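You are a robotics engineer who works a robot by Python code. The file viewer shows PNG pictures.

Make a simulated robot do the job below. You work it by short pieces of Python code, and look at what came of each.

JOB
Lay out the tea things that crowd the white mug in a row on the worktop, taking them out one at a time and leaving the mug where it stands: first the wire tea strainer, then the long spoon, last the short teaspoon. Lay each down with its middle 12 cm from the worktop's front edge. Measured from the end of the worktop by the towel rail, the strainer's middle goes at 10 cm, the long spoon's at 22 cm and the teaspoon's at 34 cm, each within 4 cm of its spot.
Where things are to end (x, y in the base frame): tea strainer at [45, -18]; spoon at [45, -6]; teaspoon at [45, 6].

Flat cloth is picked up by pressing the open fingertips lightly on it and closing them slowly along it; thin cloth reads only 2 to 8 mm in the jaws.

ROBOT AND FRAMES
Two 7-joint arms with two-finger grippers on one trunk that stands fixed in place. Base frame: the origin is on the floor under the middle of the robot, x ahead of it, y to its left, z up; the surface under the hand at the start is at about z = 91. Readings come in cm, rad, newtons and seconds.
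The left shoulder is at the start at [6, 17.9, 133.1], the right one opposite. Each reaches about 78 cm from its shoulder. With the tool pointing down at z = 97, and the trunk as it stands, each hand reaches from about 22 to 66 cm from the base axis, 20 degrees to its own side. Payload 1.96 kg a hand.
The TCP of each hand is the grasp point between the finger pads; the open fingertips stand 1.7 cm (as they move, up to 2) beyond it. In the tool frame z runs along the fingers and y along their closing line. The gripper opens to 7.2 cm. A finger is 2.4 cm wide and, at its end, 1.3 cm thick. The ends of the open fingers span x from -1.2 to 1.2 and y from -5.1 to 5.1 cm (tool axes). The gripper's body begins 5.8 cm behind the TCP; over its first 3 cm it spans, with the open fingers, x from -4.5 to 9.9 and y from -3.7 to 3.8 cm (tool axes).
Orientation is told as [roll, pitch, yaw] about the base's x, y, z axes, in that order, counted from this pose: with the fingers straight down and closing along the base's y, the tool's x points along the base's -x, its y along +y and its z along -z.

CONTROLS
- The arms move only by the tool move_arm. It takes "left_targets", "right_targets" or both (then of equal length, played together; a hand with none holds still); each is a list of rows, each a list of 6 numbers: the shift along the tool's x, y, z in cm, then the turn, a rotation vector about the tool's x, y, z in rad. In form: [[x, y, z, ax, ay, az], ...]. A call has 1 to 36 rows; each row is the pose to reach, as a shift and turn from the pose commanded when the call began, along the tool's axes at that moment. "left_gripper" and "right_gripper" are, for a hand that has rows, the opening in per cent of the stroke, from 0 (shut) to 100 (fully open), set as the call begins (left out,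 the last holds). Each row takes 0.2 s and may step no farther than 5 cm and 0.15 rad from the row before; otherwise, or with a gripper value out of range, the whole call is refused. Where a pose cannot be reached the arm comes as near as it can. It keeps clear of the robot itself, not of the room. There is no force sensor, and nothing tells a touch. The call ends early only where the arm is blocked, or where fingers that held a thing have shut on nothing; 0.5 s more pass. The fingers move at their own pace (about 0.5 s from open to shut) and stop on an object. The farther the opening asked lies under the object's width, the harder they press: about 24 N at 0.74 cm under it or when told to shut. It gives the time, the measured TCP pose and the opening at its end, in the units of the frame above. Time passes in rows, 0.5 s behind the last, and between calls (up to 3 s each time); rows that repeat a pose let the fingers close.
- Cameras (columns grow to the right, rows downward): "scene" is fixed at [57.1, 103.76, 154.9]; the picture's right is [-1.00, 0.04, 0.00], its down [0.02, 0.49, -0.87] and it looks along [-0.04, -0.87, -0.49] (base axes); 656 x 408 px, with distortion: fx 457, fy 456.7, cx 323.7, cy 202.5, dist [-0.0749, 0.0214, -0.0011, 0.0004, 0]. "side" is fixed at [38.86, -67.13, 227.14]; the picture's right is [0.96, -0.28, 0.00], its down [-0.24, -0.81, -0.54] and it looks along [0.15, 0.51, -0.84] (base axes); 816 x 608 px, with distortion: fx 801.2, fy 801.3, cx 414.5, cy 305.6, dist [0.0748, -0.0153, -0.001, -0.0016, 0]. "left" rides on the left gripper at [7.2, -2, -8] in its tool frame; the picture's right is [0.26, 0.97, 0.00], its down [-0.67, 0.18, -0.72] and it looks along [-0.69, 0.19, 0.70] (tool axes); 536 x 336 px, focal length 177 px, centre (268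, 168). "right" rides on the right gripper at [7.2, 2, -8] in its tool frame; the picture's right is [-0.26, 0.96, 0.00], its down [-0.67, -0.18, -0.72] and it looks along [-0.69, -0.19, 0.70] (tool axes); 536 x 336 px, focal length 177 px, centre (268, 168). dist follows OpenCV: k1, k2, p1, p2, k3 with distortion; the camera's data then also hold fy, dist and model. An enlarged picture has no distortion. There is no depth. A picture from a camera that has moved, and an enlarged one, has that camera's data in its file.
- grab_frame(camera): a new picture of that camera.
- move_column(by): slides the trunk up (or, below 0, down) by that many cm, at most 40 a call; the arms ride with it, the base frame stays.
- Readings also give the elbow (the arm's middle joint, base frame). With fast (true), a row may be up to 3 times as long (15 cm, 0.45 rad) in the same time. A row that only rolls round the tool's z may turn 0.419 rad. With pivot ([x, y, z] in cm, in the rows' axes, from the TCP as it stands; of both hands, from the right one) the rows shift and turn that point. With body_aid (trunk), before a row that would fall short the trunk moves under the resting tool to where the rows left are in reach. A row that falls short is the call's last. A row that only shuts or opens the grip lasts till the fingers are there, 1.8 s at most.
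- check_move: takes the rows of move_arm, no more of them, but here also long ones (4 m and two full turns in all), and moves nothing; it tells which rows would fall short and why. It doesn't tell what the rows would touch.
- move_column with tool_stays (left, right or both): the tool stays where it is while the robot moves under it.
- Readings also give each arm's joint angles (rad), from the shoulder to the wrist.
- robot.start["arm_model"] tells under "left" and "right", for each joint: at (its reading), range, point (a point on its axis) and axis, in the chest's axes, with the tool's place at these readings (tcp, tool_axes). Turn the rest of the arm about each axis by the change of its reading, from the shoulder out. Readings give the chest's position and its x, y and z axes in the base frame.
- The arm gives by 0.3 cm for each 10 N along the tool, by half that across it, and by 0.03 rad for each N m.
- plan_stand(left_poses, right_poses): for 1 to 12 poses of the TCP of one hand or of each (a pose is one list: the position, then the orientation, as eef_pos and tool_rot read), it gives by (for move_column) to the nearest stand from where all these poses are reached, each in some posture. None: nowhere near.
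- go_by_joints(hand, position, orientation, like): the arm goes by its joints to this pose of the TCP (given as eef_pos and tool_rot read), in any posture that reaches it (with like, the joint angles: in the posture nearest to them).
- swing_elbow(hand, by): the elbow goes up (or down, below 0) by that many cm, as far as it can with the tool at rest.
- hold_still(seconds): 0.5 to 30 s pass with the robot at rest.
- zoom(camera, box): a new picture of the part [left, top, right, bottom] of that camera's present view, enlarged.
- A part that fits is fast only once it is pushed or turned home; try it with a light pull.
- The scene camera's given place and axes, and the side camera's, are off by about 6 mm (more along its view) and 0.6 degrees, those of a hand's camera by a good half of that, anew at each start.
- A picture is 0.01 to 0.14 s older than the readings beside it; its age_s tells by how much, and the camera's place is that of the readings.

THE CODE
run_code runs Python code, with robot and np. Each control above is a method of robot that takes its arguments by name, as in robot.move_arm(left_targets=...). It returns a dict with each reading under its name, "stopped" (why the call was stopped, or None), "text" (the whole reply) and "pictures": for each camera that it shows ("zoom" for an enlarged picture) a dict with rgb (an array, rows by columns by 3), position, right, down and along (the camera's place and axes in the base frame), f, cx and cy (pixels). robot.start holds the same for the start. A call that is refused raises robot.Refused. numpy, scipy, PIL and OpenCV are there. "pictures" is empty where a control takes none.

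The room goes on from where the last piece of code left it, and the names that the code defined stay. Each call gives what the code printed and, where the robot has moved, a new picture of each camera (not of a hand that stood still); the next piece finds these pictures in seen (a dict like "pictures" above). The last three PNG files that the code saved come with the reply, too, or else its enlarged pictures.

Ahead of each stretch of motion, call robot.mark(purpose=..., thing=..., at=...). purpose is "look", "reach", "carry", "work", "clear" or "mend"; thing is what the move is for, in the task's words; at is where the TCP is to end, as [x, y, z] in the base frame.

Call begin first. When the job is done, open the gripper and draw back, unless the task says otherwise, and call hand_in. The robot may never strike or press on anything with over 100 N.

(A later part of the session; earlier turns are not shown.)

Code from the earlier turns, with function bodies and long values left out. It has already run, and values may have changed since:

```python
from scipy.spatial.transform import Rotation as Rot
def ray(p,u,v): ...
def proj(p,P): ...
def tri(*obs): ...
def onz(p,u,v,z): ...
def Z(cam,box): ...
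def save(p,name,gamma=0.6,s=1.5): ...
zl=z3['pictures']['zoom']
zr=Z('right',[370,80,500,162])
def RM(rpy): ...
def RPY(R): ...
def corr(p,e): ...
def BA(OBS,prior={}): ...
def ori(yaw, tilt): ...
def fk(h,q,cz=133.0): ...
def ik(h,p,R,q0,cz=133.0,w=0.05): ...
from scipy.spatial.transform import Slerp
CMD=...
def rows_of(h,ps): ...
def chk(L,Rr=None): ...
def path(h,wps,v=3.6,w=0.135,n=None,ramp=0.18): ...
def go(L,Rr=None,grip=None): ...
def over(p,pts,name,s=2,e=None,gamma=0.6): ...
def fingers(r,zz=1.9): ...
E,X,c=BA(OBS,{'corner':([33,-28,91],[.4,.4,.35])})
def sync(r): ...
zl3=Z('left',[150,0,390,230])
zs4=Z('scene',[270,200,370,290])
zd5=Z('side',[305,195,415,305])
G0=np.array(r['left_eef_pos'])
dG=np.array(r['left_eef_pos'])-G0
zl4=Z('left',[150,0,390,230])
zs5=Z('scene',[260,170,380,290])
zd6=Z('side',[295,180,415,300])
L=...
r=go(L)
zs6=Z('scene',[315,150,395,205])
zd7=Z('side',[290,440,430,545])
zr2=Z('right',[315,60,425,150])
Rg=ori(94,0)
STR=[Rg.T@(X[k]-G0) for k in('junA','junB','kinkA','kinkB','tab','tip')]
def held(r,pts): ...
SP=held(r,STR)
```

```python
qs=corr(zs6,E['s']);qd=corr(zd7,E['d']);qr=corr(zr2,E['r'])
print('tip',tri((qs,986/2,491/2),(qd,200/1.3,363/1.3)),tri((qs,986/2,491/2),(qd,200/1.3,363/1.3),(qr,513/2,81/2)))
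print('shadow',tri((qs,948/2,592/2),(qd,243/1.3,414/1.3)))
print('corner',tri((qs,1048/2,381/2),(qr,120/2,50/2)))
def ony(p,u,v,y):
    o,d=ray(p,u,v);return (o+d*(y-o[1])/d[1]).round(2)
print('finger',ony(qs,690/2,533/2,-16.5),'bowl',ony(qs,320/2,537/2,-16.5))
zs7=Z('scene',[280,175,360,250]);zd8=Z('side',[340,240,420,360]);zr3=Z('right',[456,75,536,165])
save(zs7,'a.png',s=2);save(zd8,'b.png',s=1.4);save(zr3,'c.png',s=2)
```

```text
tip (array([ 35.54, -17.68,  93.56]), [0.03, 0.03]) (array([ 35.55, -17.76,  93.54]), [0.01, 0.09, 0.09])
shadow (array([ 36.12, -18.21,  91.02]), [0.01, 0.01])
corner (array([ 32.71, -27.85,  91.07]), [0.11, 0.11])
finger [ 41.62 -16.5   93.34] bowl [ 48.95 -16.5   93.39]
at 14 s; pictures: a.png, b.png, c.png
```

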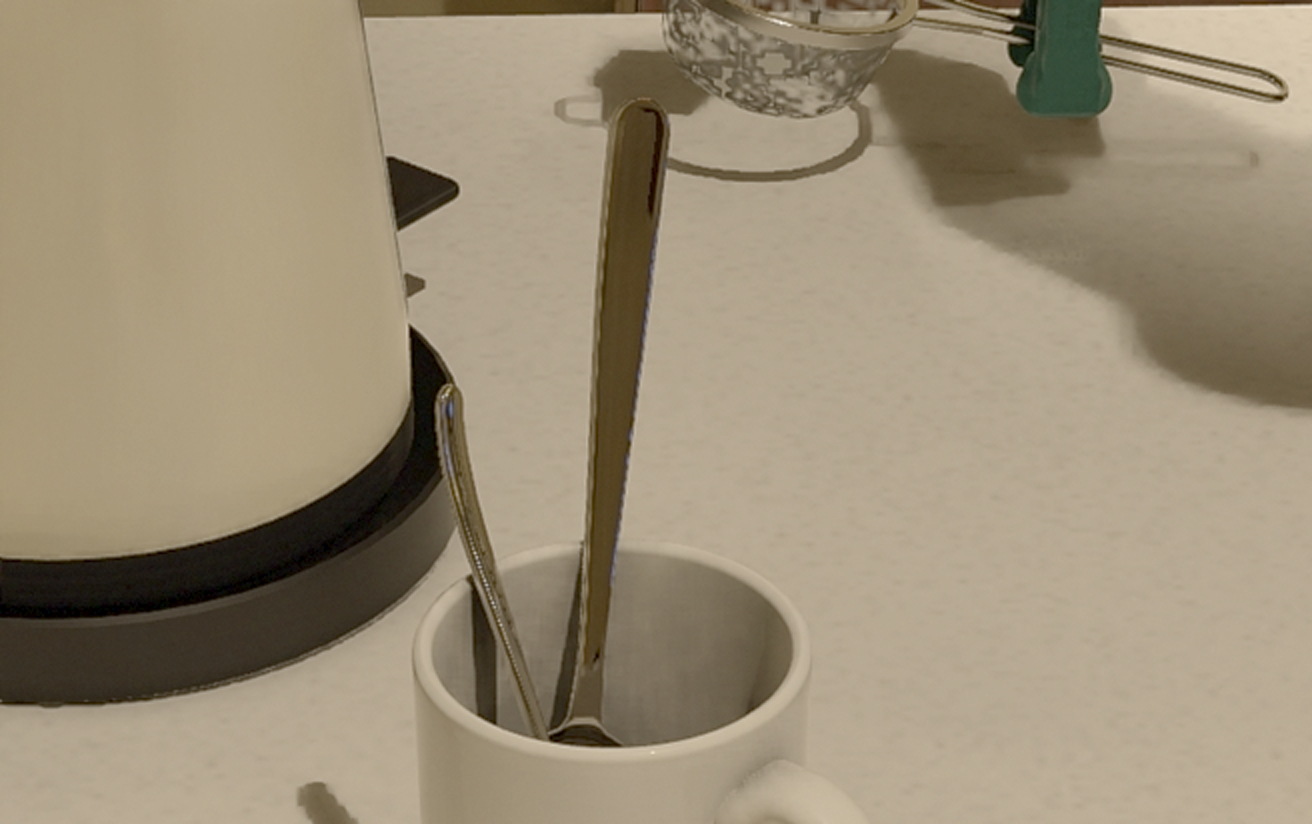

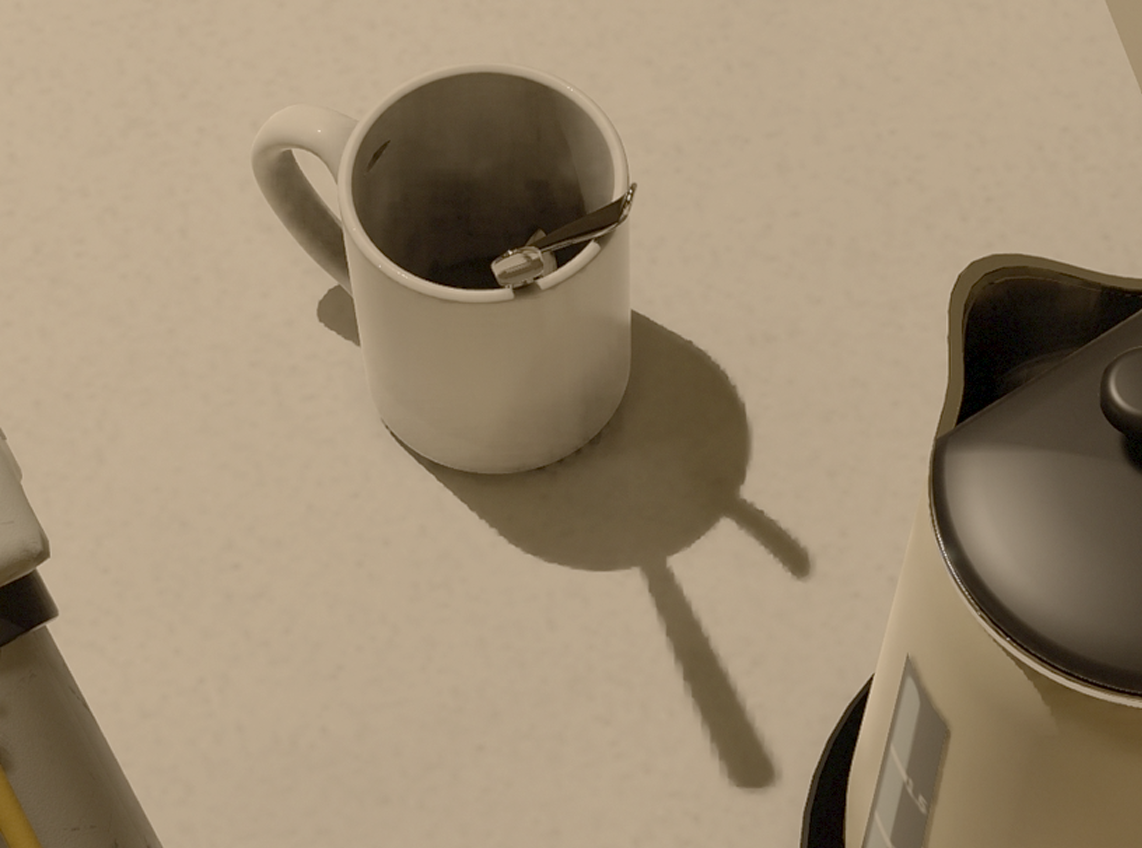

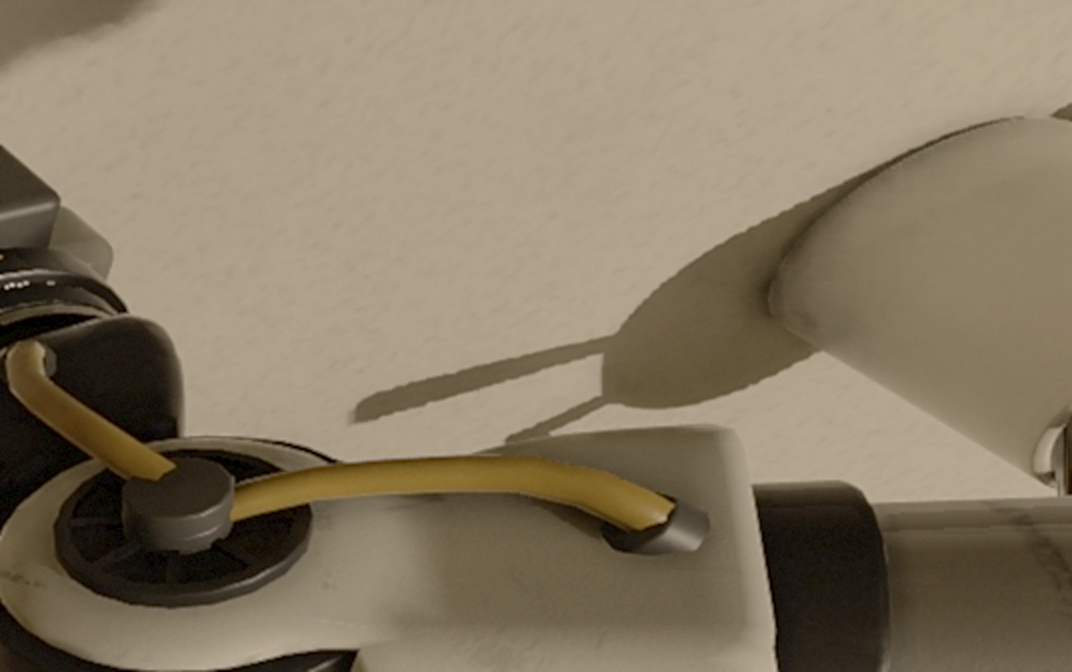

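```python
robot.mark(purpose='carry',thing='tea strainer',at=[41.9,-18,93.05])
r=go(path('left',[([41.8,-18,93.1],ori(180,0))],v=1.0))
robot.mark(purpose='clear',thing='tea strainer',at=[41.8,-18,100])
r=go([CMD['left']],grip=48)
zs8=Z('scene',[315,155,395,210]);zd9=Z('side',[290,430,430,535])
save(zs8,'a.png',s=1.5);save(zd9,'b.png',s=1.2)
```

```text
stopped None | cmd [ 41.8 -18.   93.1] [0.    0.    3.142]
t: 14.6
left_eef_pos: [41.85, -17.97, 92.92]
left_tool_rot: [-0.003, -0.004, -3.137]
left_gripper_width: 1.31
left_joint angles: [-0.304, 1.709, 1.009, 0.983, 1.782, -1.031, 1.272]
left_elbow: [30.42, 6.95, 127.41]
right_eef_pos: [25.79, -36.38, 125.45]
right_tool_rot: [0.0, 0.003, 0.001]
right_gripper_width: 7.2
right_joint angles: [0.108, -0.175, -0.607, 2.349, -0.126, 0.939, -0.635]
right_elbow: [3.73, -19.58, 160.36]
left joints allow a turn about the tool's z of: [4.189, -1.745]
trunk travel left (down, up): [-87.6, 11.4]
chest position: [0.2, -0.22, 132.99]
chest axes: [[1.0, 0.0, -0.0014], [0.0, 1.0, 0.0014], [0.0014, -0.0014, 1.0]]
stopped None | cmd [ 41.8 -18.   93.1] [0.    0.    3.142]
t: 15.4
left_eef_pos: [41.81, -17.97, 92.92]
left_tool_rot: [-0.003, -0.005, -3.137]
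left_gripper_width: 3.43
left_joint angles: [-0.304, 1.709, 1.009, 0.983, 1.782, -1.033, 1.272]
left_elbow: [30.42, 6.95, 127.41]
right_eef_pos: [25.79, -36.37, 125.45]
right_tool_rot: [0.0, 0.003, 0.001]
right_gripper_width: 7.2
right_joint angles: [0.108, -0.175, -0.607, 2.349, -0.124, 0.939, -0.635]
right_elbow: [3.73, -19.58, 160.36]
left joints allow a turn about the tool's z of: [4.189, -1.745]
trunk travel left (down, up): [-87.6, 11.4]
chest position: [0.2, -0.21, 132.99]
chest axes: [[1.0, 0.0, -0.0013], [0.0, 1.0, 0.0013], [0.0013, -0.0013, 1.0]]
at 15 s; pictures: scene, left, side, a.png, b.png
```

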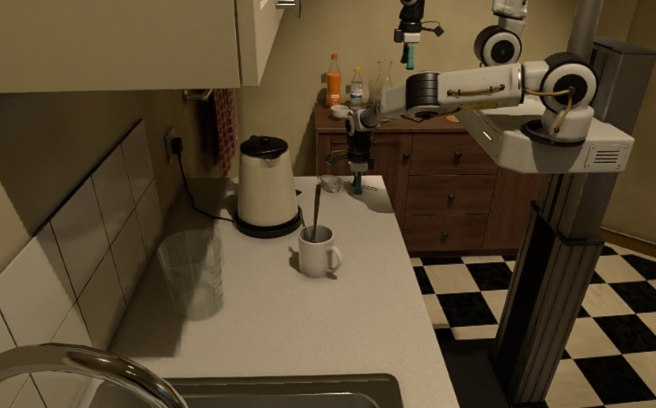

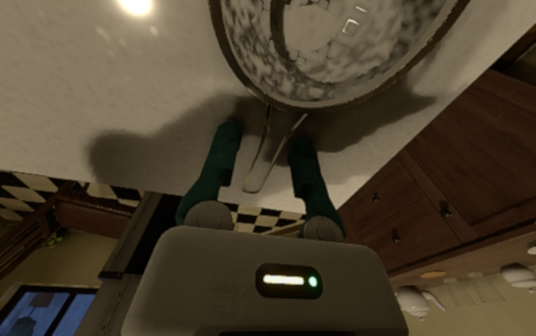

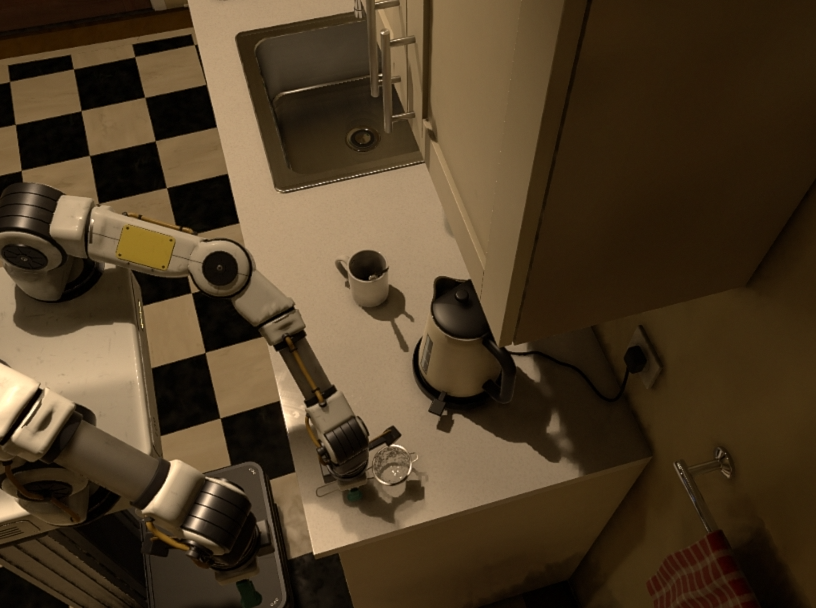

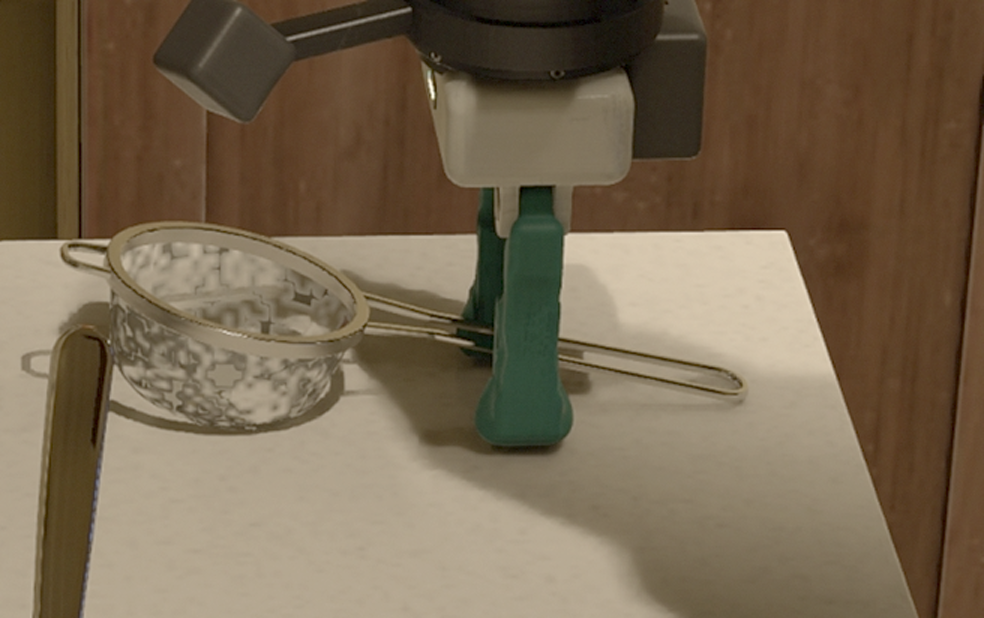

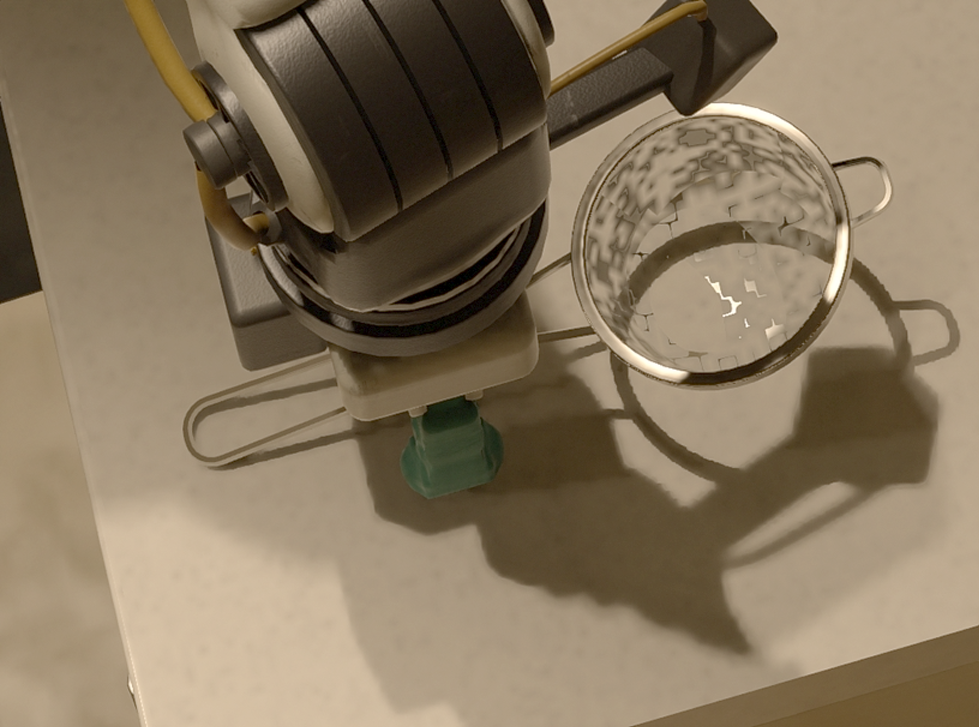

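```python
def curve(pa,A,pb,B):
    B=np.array(B,float);t=np.linspace(0,len(B)-1,400);BB=np.stack([np.interp(t,range(len(B)),B[:,i]) for i in(0,1)],1)
    RB=[ray(pb,*b) for b in BB];out=[]
    for a in A:
        o,d=ray(pa,*a)
        ds=[abs((o2-o)@np.cross(d,d2))/np.linalg.norm(np.cross(d,d2)) for o2,d2 in RB];i=int(np.argmin(ds))
        Xp,e=tri((pa,*a),(pb,*BB[i]));out.append(Xp);print(Xp,e)
    return np.array(out)
qr0=corr(zr,E['r']);qs7=corr(zs7,E['s']);qd8=corr(zd8,E['d']);ql0=corr(zl,E['l'])
CS=curve(qr0,np.array([(223,646),(220,600),(220,550),(232,490),(247,440),(262,390)])/2,qs7,np.array([(645,80),(643,98),(635,170),(625,300),(612,450),(598,600),(585,715)])/2)
print('tea')
CT=curve(qs7,np.array([(449,387),(455,460),(475,540),(510,650),(540,738)])/2,qd8,np.array([(640,195),(628,205),(590,226),(540,245),(520,253)])/1.4)
print('rim',[onz(qd8,u/1.4,v/1.4,100.3) for u,v in[(345,195),(622,170),(480,67),(480,297)]],[onz(qs7,u/2,v/2,100.3) for u,v in[(422,655),(802,645),(615,547),(615,752)]])
print('shadow tips',onz(qd8,757/1.4,786/1.4,91),onz(qd8,806/1.4,576/1.4,91))
print('widths',[np.linalg.norm(ony(qs7,a/2,v/2,y)-ony(qs7,b/2,v/2,y)).round(2) for a,b,v,y in[(608,668,140,12.3),(599,655,260,13.5),(594,640,380,15),(585,616,560,17)]])
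```

```text
[ 53.86  11.89 108.91] [0.01, 0.01]
[ 54.08  12.61 107.31] [0.0, 0.0]
[ 54.27  13.49 105.5 ] [0.0, 0.0]
[ 54.55  14.89 103.2 ] [0.0, 0.0]
[ 54.82  16.27 101.13] [0.0, 0.0]
[55.15 17.78 98.88] [0.0, 0.0]
tea
[ 57.95  15.91 104.07] [0.0, 0.0]
[ 57.86  16.63 102.79] [0.0, 0.0]
[ 57.49  17.4  101.36] [0.0, 0.0]
[56.82 18.48 99.41] [0.0, 0.0]
[56.25 19.39 97.87] [0.0, 0.0]
rim [array([ 51.04,  20.82, 100.3 ]), array([ 58.49,  19.5 , 100.3 ]), array([ 55.64,  23.94, 100.3 ]), array([ 53.73,  16.56, 100.3 ])] [array([ 58.56,  19.96, 100.3 ]), array([ 51.01,  19.89, 100.3 ]), array([ 54.63,  16.08, 100.3 ]), array([ 54.84,  23.5 , 100.3 ])]
shadow tips [58.06  5.   91.  ] [61.22 11.04 91.  ]
widths [np.float64(1.23), np.float64(1.15), np.float64(0.94), np.float64(0.63)]
at 15 s; pictures: none, as the robot has not moved
```

```python
def unit(v): v=np.array(v,float);return v/np.linalg.norm(v)
def gframe(b,w,th):
    b=unit(b);w=unit(w-b*(b@w));n=np.cross(w,b);th=np.radians(th)
    z=np.cos(th)*b-np.sin(th)*n;y=-w;return np.stack([np.cross(y,z),y,z],1)
Rs_=gframe([0.1,0.48,-0.87],np.array([0.993,-0.02,0.10]),66);gp=np.array([54.35,13.4,105.7])
tcp=gp-1.05*Rs_[:,2];pre=tcp-4.5*Rs_[:,2];print(tcp,pre,RPY(Rs_))
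sl=Slerp([0,1],Rot.from_matrix([ori(180,0),Rs_]))
L=path('left',[([41.8,-17.7,99.5],ori(180,0)),([44,0,110],sl(0.45).as_matrix()),([51,15.5,112.5],sl(0.88).as_matrix()),(pre,Rs_)])
print(len(L));chk(L)
robot.mark(purpose='reach',thing='long spoon',at=[round(float(x),1) for x in tcp])
r=go(L,grip=42)
zl5=Z('left',[190,60,350,220]);zs9=Z('scene',[270,160,370,260]);zd10=Z('side',[320,205,420,305])
PP=list(CS)+list(CT)+fingers(r)
over(zl5,PP,'a.png',e=E['l']);over(zs9,PP,'b.png',e=E['s'],s=1.5);over(zd10,PP,'c.png',e=E['d'],s=1.3)
```

```text
[ 54.27779053  14.03563317 106.53262012] [ 53.96832135  16.7597753  110.10099209] [-0.12859493  0.64421148  1.47184111]
19
every row is in reach
stopped None | cmd [ 53.97  16.76 110.1 ] [-0.129  0.644  1.472]
t: 20.4
left_eef_pos: [53.94, 16.99, 110.0]
left_tool_rot: [-0.128, 0.644, 1.48]
left_gripper_width: 3.04
left_joint angles: [1.011, 1.682, 1.443, 1.449, 2.084, -1.121, -1.354]
left_elbow: [23.13, 38.55, 129.79]
right_eef_pos: [25.82, -36.23, 125.4]
right_tool_rot: [-0.002, 0.003, 0.001]
right_gripper_width: 7.2
right_joint angles: [0.108, -0.169, -0.609, 2.349, -0.122, 0.935, -0.639]
right_elbow: [3.88, -19.36, 160.21]
left joints allow a turn about the tool's z of: [1.745, -4.712]
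trunk travel left (down, up): [-87.6, 11.4]
chest position: [0.19, 0.06, 133.08]
chest axes: [[1.0, 0.0, -0.0014], [0.0, 1.0, -0.0002], [0.0014, 0.0002, 1.0]]
at 20 s; pictures: scene, left, side, a.png, b.png, c.png
```

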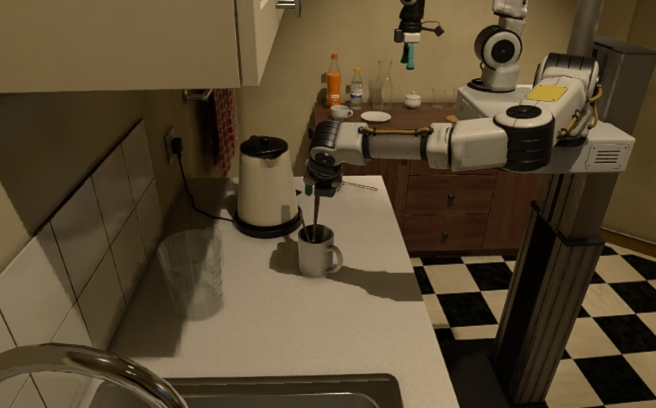

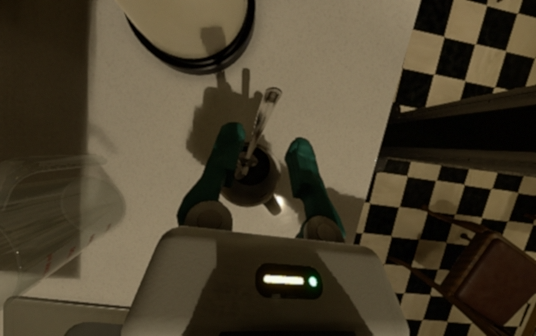

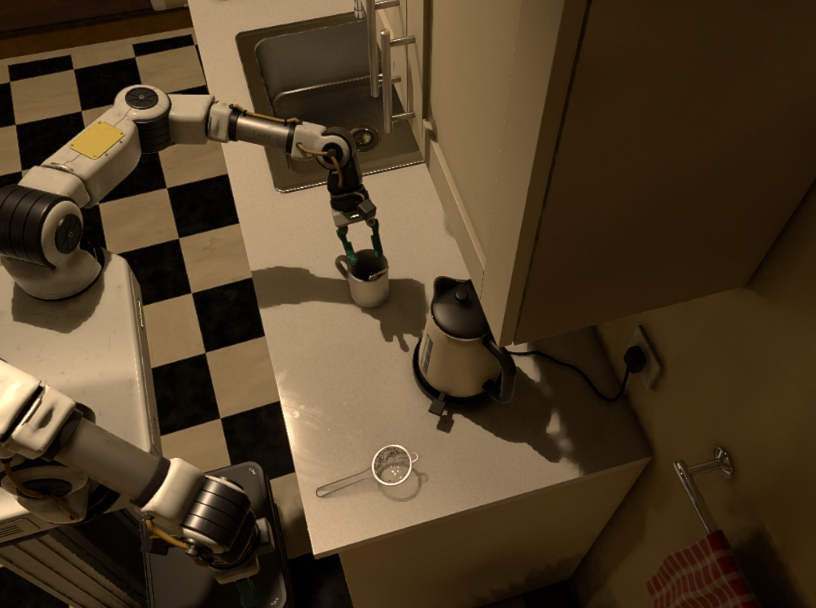

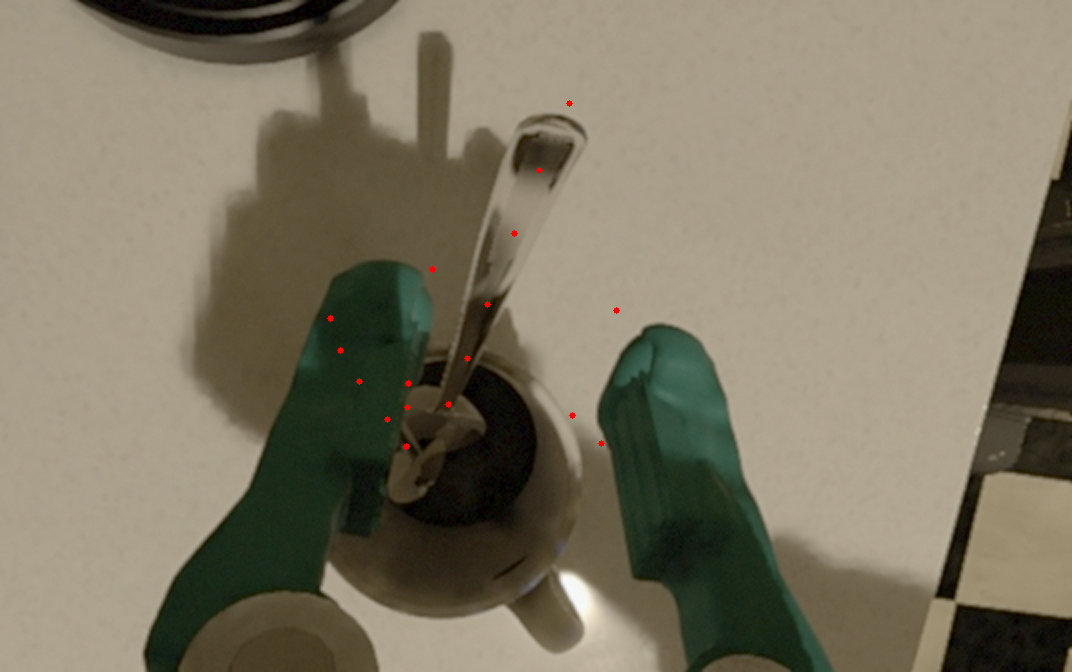

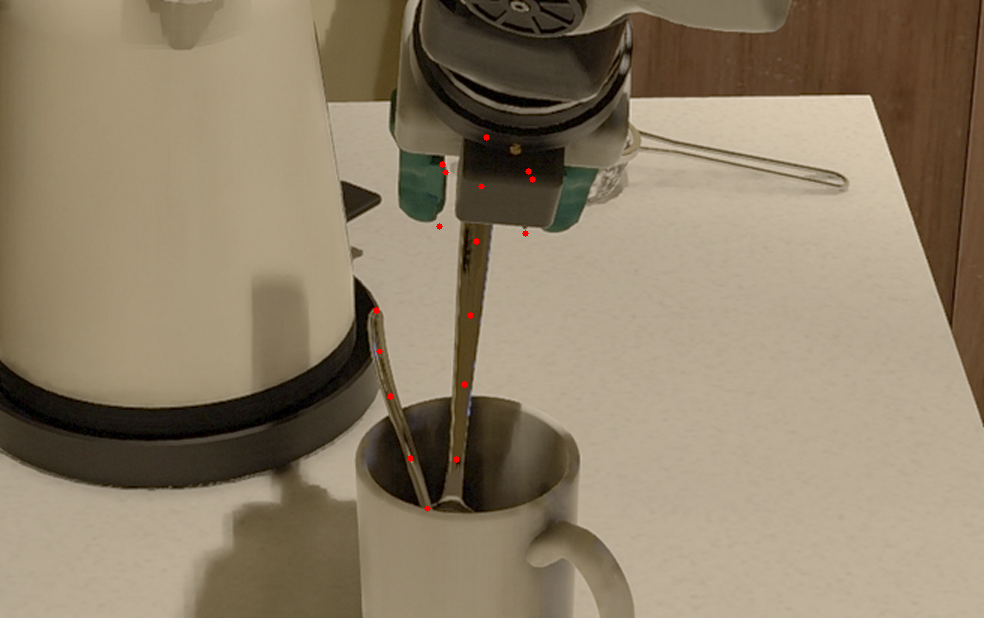

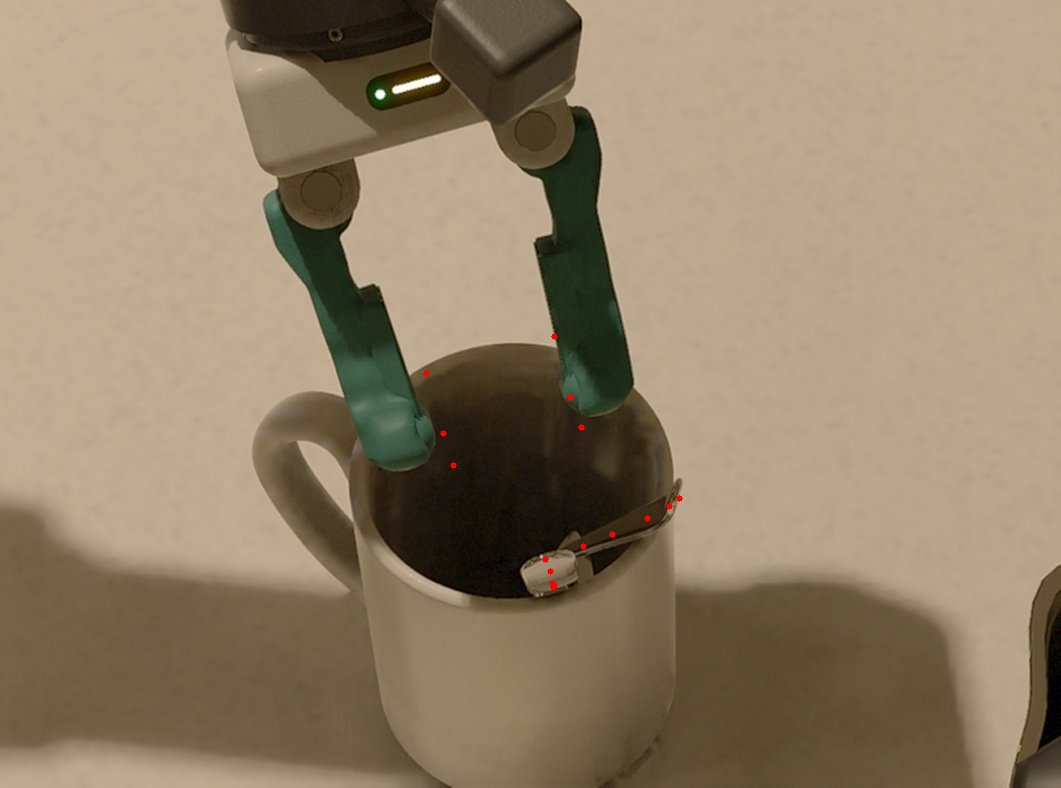

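```python
zl6=Z('left',[222,146,292,190]);save(zl6,'a.png',gamma=0.45,s=2)
zd11=Z('side',[362,260,394,286]);save(zd11,'b.png',gamma=0.5,s=1.2)
zs10=Z('scene',[296,210,336,245]);save(zs10,'c.png',gamma=0.5,s=1.6)
```

```text
at 20 s; pictures: a.png, b.png, c.png
```

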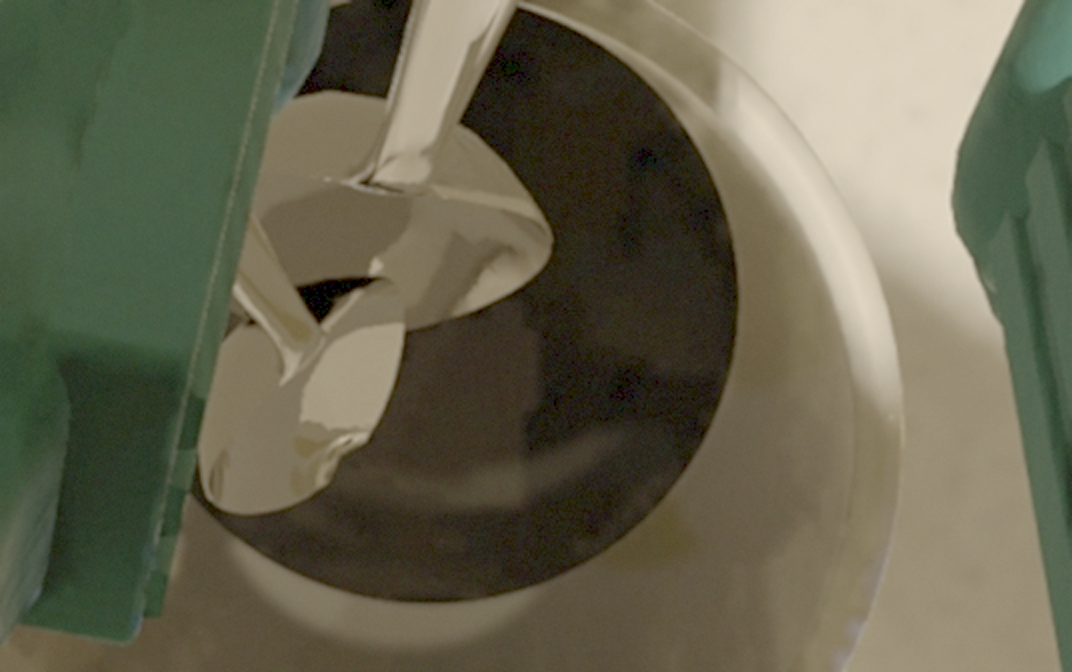

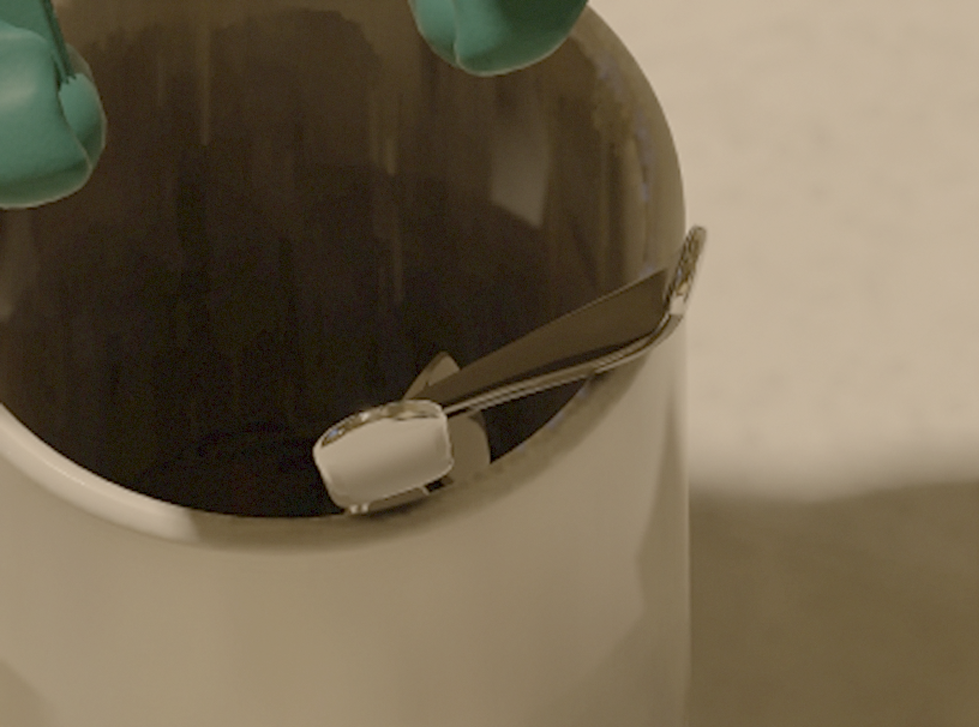

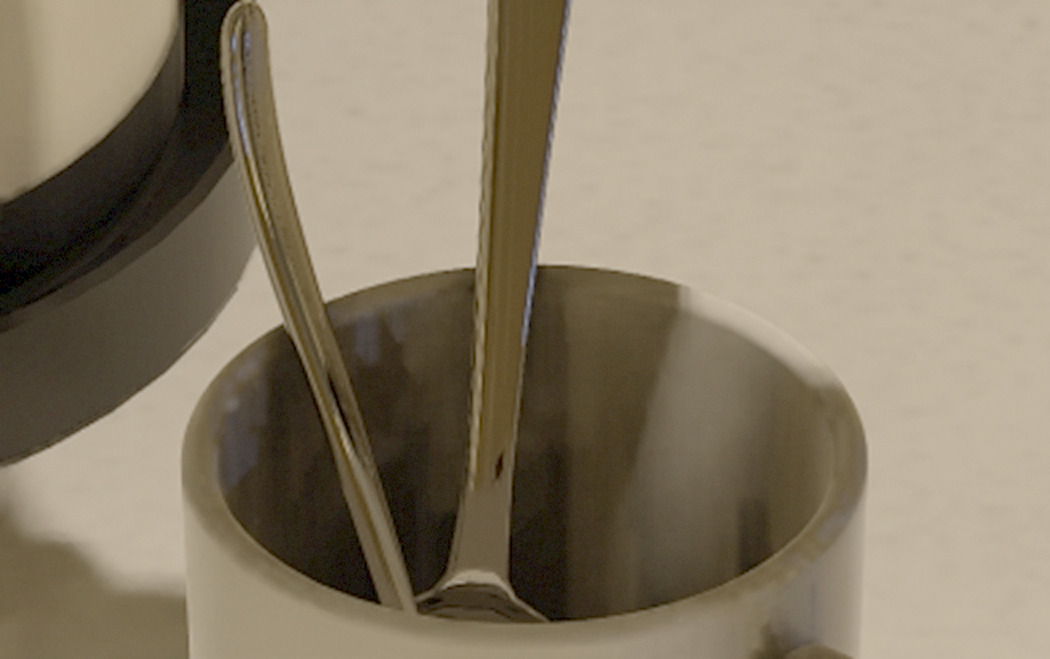

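```python
q6=corr(zl6,E['l']);q10=corr(zs10,E['s']);q11=corr(zd11,E['d']);q5=corr(zl5,E['l'])
print('neck',tri((q6,400/2,182/2),(q10,475/1.6,578/1.6)))
for n,u,v,zz in[('edge',552,240,(94,95)),('back',330,92,(94,95)),('tip',350,335,(91.6,)),('tea neck',297,352,(95,96)),('tea e1',398,282,(93.5,94.5)),('tea e2',200,440,(93.5,)),('tea tip',240,515,(91.6,93)),('tea tip2',350,455,(91.6,))]:
    print(n,[onz(q6,u/2,v/2,z) for z in zz])
def circ(P):
    P=np.array(P)[:,:2];A=np.c_[2*P,np.ones(len(P))];s=np.linalg.lstsq(A,(P**2).sum(1),rcond=None)[0];return s[:2].round(2),round(np.sqrt(s[2]+s[:2]@s[:2]),2)
print('floor',circ([onz(q6,u/2,v/2,91.6) for u,v in[(525,8),(680,115),(738,290),(660,505),(430,602),(200,502)]]))
print('rim outer',circ([onz(q5,u/2,v/2,100.2) for u,v in[(500,360),(560,410),(583,480),(545,575),(440,617),(335,568)]]))
CT2=curve(q6,np.array([(245,262),(270,305)])/2,q10,np.array([(320,360),(360,490),(400,608),(440,726)])/1.6)
print('tea bowl edge',tri((q11,443/1.2,352/1.2),(q6,215/2,503/2)),tri((q11,443/1.2,352/1.2),(q6,240/2,515/2)))
```

```text
neck (array([55.32, 18.14, 97.43]), [0.03, 0.03])
edge [array([53.78, 18.76, 94.  ]), array([53.81, 18.66, 95.  ])]
back [array([56.22, 17.71, 94.  ]), array([56.16, 17.64, 95.  ])]
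tip [array([55.7 , 20.46, 91.6 ])]
tea neck [array([56.05, 20.19, 95.  ]), array([55.99, 20.03, 96.  ])]
tea e1 [array([55.24, 19.53, 93.5 ]), array([55.21, 19.4 , 94.5 ])]
tea e2 [array([56.95, 21.52, 93.5 ])]
tea tip [array([56.55, 22.66, 91.6 ]), array([56.45, 22.34, 93.  ])]
tea tip2 [array([55.47, 21.78, 91.6 ])]
floor (array([54.88, 19.94]), np.float64(3.4))
rim outer (array([54.79, 20.  ]), np.float64(3.95))
[56.43 18.98 98.24] [0.0, 0.0]
[56.2  19.39 97.66] [0.0, 0.0]
tea bowl edge (array([56.56, 21.81, 95.01]), [0.02, 0.02]) (array([56.44, 21.89, 94.91]), [0.11, 0.11])
at 20 s; pictures: none, as the robot has not moved
```

```python
sync(r)
tcp=tcp+np.array([0.1,0,0])
robot.mark(purpose='reach',thing='long spoon',at=[round(float(x),1) for x in tcp])
r=go(path('left',[(tcp,Rs_)],v=1.6))
if r['stopped'] is None:
    r=go([CMD['left']],grip=0)
zl7=Z('left',[190,80,350,240]);zs11=Z('scene',[280,170,360,250]);zd12=Z('side',[335,230,405,300])
PP=list(CS)+list(CT)
over(zl7,PP,'a.png',e=E['l']);over(zs11,PP,'b.png',e=E['s'],s=1.5);over(zd12,PP,'c.png',e=E['d'],s=1.3)
```

```text
stopped None | cmd [ 54.38  14.04 106.53] [-0.129  0.644  1.472]
t: 21.6
left_eef_pos: [54.42, 13.9, 106.61]
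left_tool_rot: [-0.124, 0.646, 1.479]
left_gripper_width: 3.04
left_joint angles: [0.935, 1.737, 1.398, 1.417, 2.04, -1.044, -1.337]
left_elbow: [24.36, 36.97, 128.15]
right_eef_pos: [25.82, -36.25, 125.4]
right_tool_rot: [-0.002, 0.003, 0.001]
right_gripper_width: 7.2
right_joint angles: [0.108, -0.171, -0.609, 2.351, -0.122, 0.935, -0.639]
right_elbow: [3.88, -19.36, 160.21]
left joints allow a turn about the tool's z of: [1.745, -4.712]
trunk travel left (down, up): [-87.6, 11.4]
chest position: [0.21, 0.03, 133.08]
chest axes: [[1.0, 0.0, -0.0015], [0.0, 1.0, 0.0], [0.0015, 0.0, 1.0]]
stopped None | cmd [ 54.38  14.04 106.53] [-0.129  0.644  1.472]
t: 22.6
left_eef_pos: [54.43, 13.93, 106.62]
left_tool_rot: [-0.124, 0.646, 1.481]
left_gripper_width: 1.17
left_joint angles: [0.935, 1.737, 1.398, 1.415, 2.042, -1.045, -1.337]
left_elbow: [24.36, 36.97, 128.15]
right_eef_pos: [25.82, -36.25, 125.4]
right_tool_rot: [-0.002, 0.003, 0.001]
right_gripper_width: 7.2
right_joint angles: [0.108, -0.171, -0.609, 2.351, -0.122, 0.935, -0.639]
right_elbow: [3.88, -19.36, 160.21]
left joints allow a turn about the tool's z of: [1.745, -4.712]
trunk travel left (down, up): [-87.6, 11.4]
chest position: [0.2, 0.04, 133.08]
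chest axes: [[1.0, 0.0, -0.0015], [0.0, 1.0, -0.0001], [0.0015, 0.0001, 1.0]]
at 23 s; pictures: scene, left, side, a.png, b.png, c.png
```

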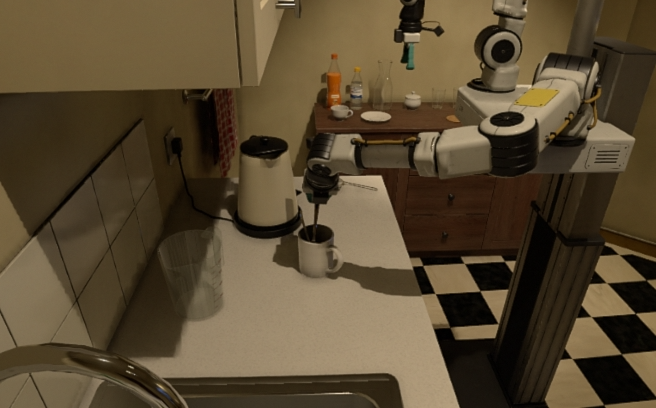

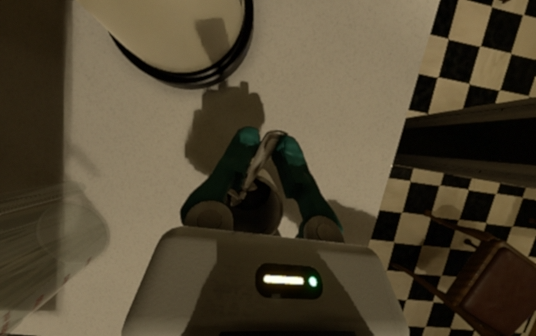

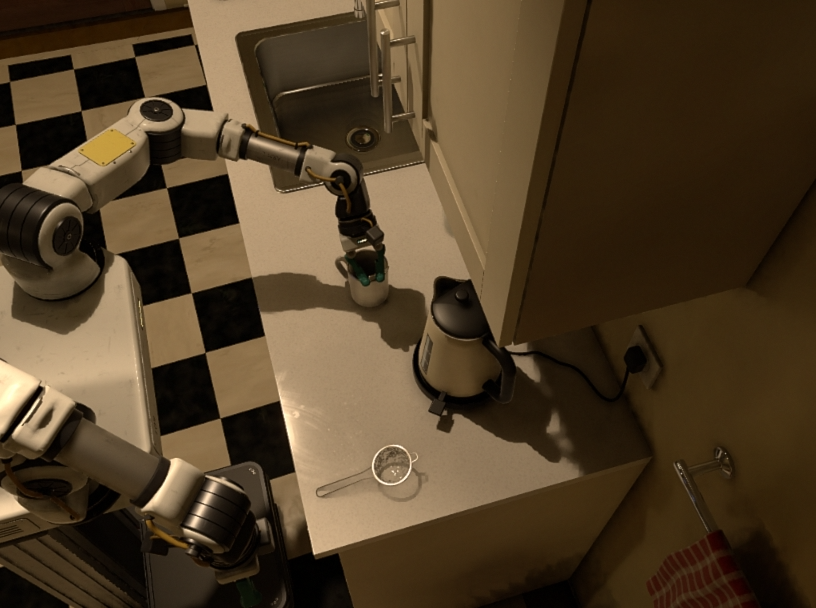

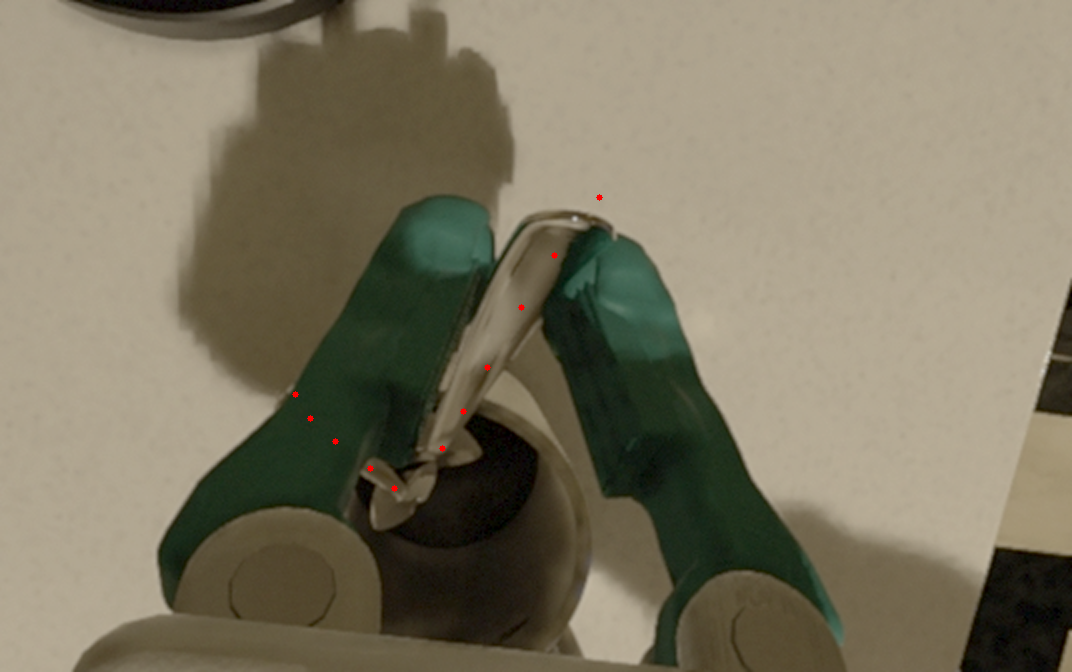

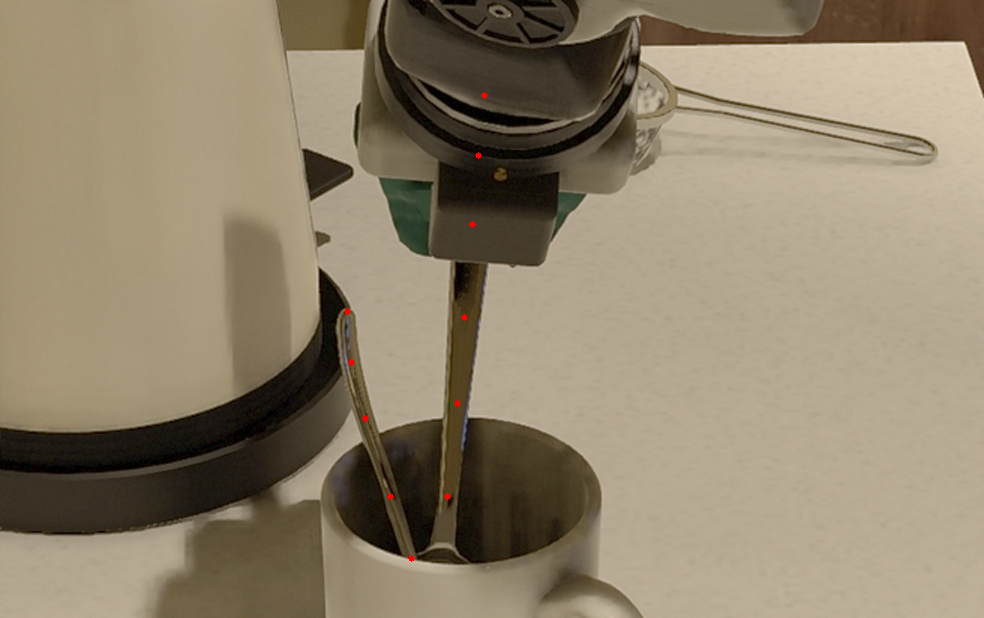

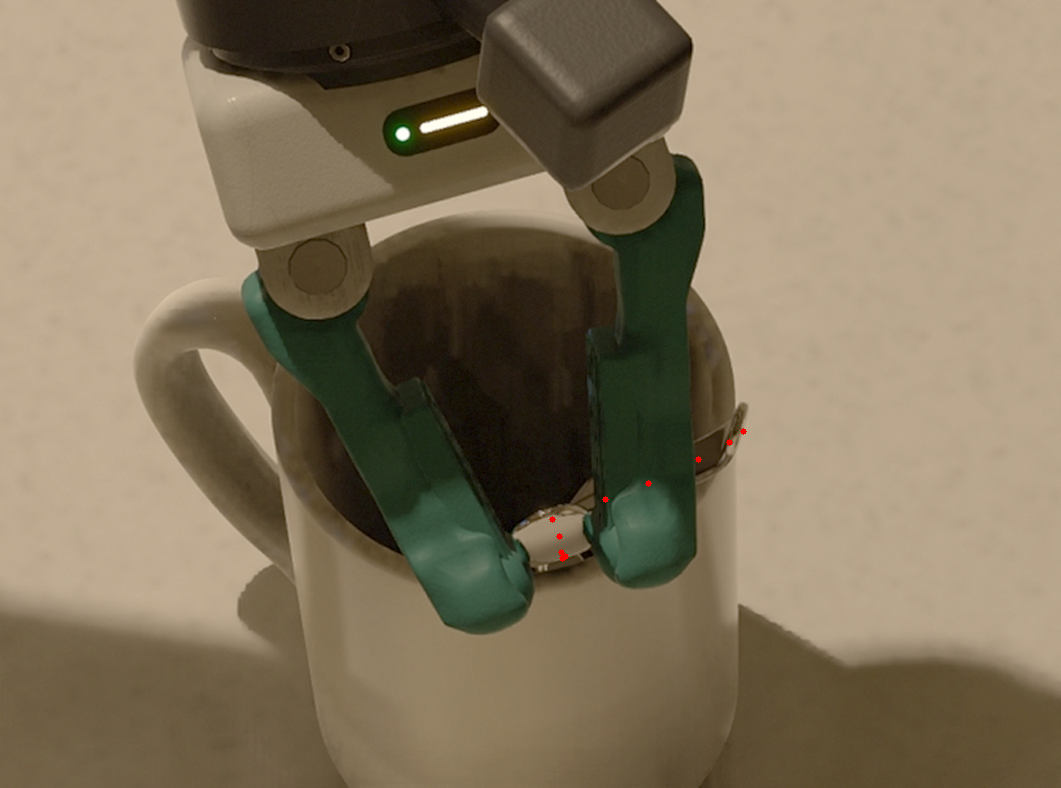

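```python
G1=np.array(r['left_eef_pos']);RG1=RM(r['left_tool_rot']);T1=CMD['left'][0].copy()
B0=np.array([55.75,18.9,94.5])
def bypivot(B,deg):
    Q=Rot.from_euler('x',-deg,degrees=True).as_matrix();return (np.array(B)+Q@(T1-B0),Q@Rs_)
SPN=[RG1.T@(np.array(p)-G1) for p in list(CS)+[[55.32,18.14,97.43],[53.8,18.7,94.5],[57.7,19.2,94.5],[55.9,17.7,94.5],[55.7,20.46,91.6]]]
L=path('left',[bypivot([54.75,18.4,95.4],5),bypivot([53.95,18.7,98],7),bypivot([53.8,18.9,102],7)],v=0.9,w=0.04,ramp=0.12)
print(len(L));chk(L)
robot.mark(purpose='carry',thing='long spoon',at=[38.5,-6,93.2])
r=go(L)
zl8=Z('left',[200,110,320,230]);zs12=Z('scene',[280,185,370,285]);zd13=Z('side',[325,225,415,315])
PP=held(r,SPN)+list(CT)
over(zl8,PP,'a.png',e=E['l']);over(zs12,PP,'b.png',e=E['s'],s=1.5);over(zd13,PP,'c.png',e=E['d'],s=1.3)
```

```text
12
every row is in reach
stopped stopped in row 8 (left hand): the held thing left the tool; the commanded pose is now the measured one | cmd [ 52.43  15.54 114.54] [-0.145  0.766  1.461]
t: 24.5
left_eef_pos: [52.53, 15.17, 111.37]
left_tool_rot: [-0.144, 0.766, 1.464]
left_gripper_width: 0.0
left_joint angles: [1.066, 1.733, 1.477, 1.524, 2.133, -1.105, -1.36]
left_elbow: [21.8, 39.56, 128.69]
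right_eef_pos: [25.82, -36.24, 125.4]
right_tool_rot: [-0.002, 0.003, 0.001]
right_gripper_width: 7.2
right_joint angles: [0.108, -0.169, -0.609, 2.349, -0.122, 0.935, -0.639]
right_elbow: [3.88, -19.36, 160.21]
left joints allow a turn about the tool's z of: [1.745, -4.712]
trunk travel left (down, up): [-87.6, 11.4]
chest position: [0.19, 0.05, 133.08]
chest axes: [[1.0, 0.0, -0.0013], [0.0, 1.0, -0.0002], [0.0013, 0.0002, 1.0]]
stopped in row 8 (left hand): the held thing left the tool; the commanded pose is now the measured one
at 24 s; pictures: scene, left, side, a.png, b.png, c.png
```

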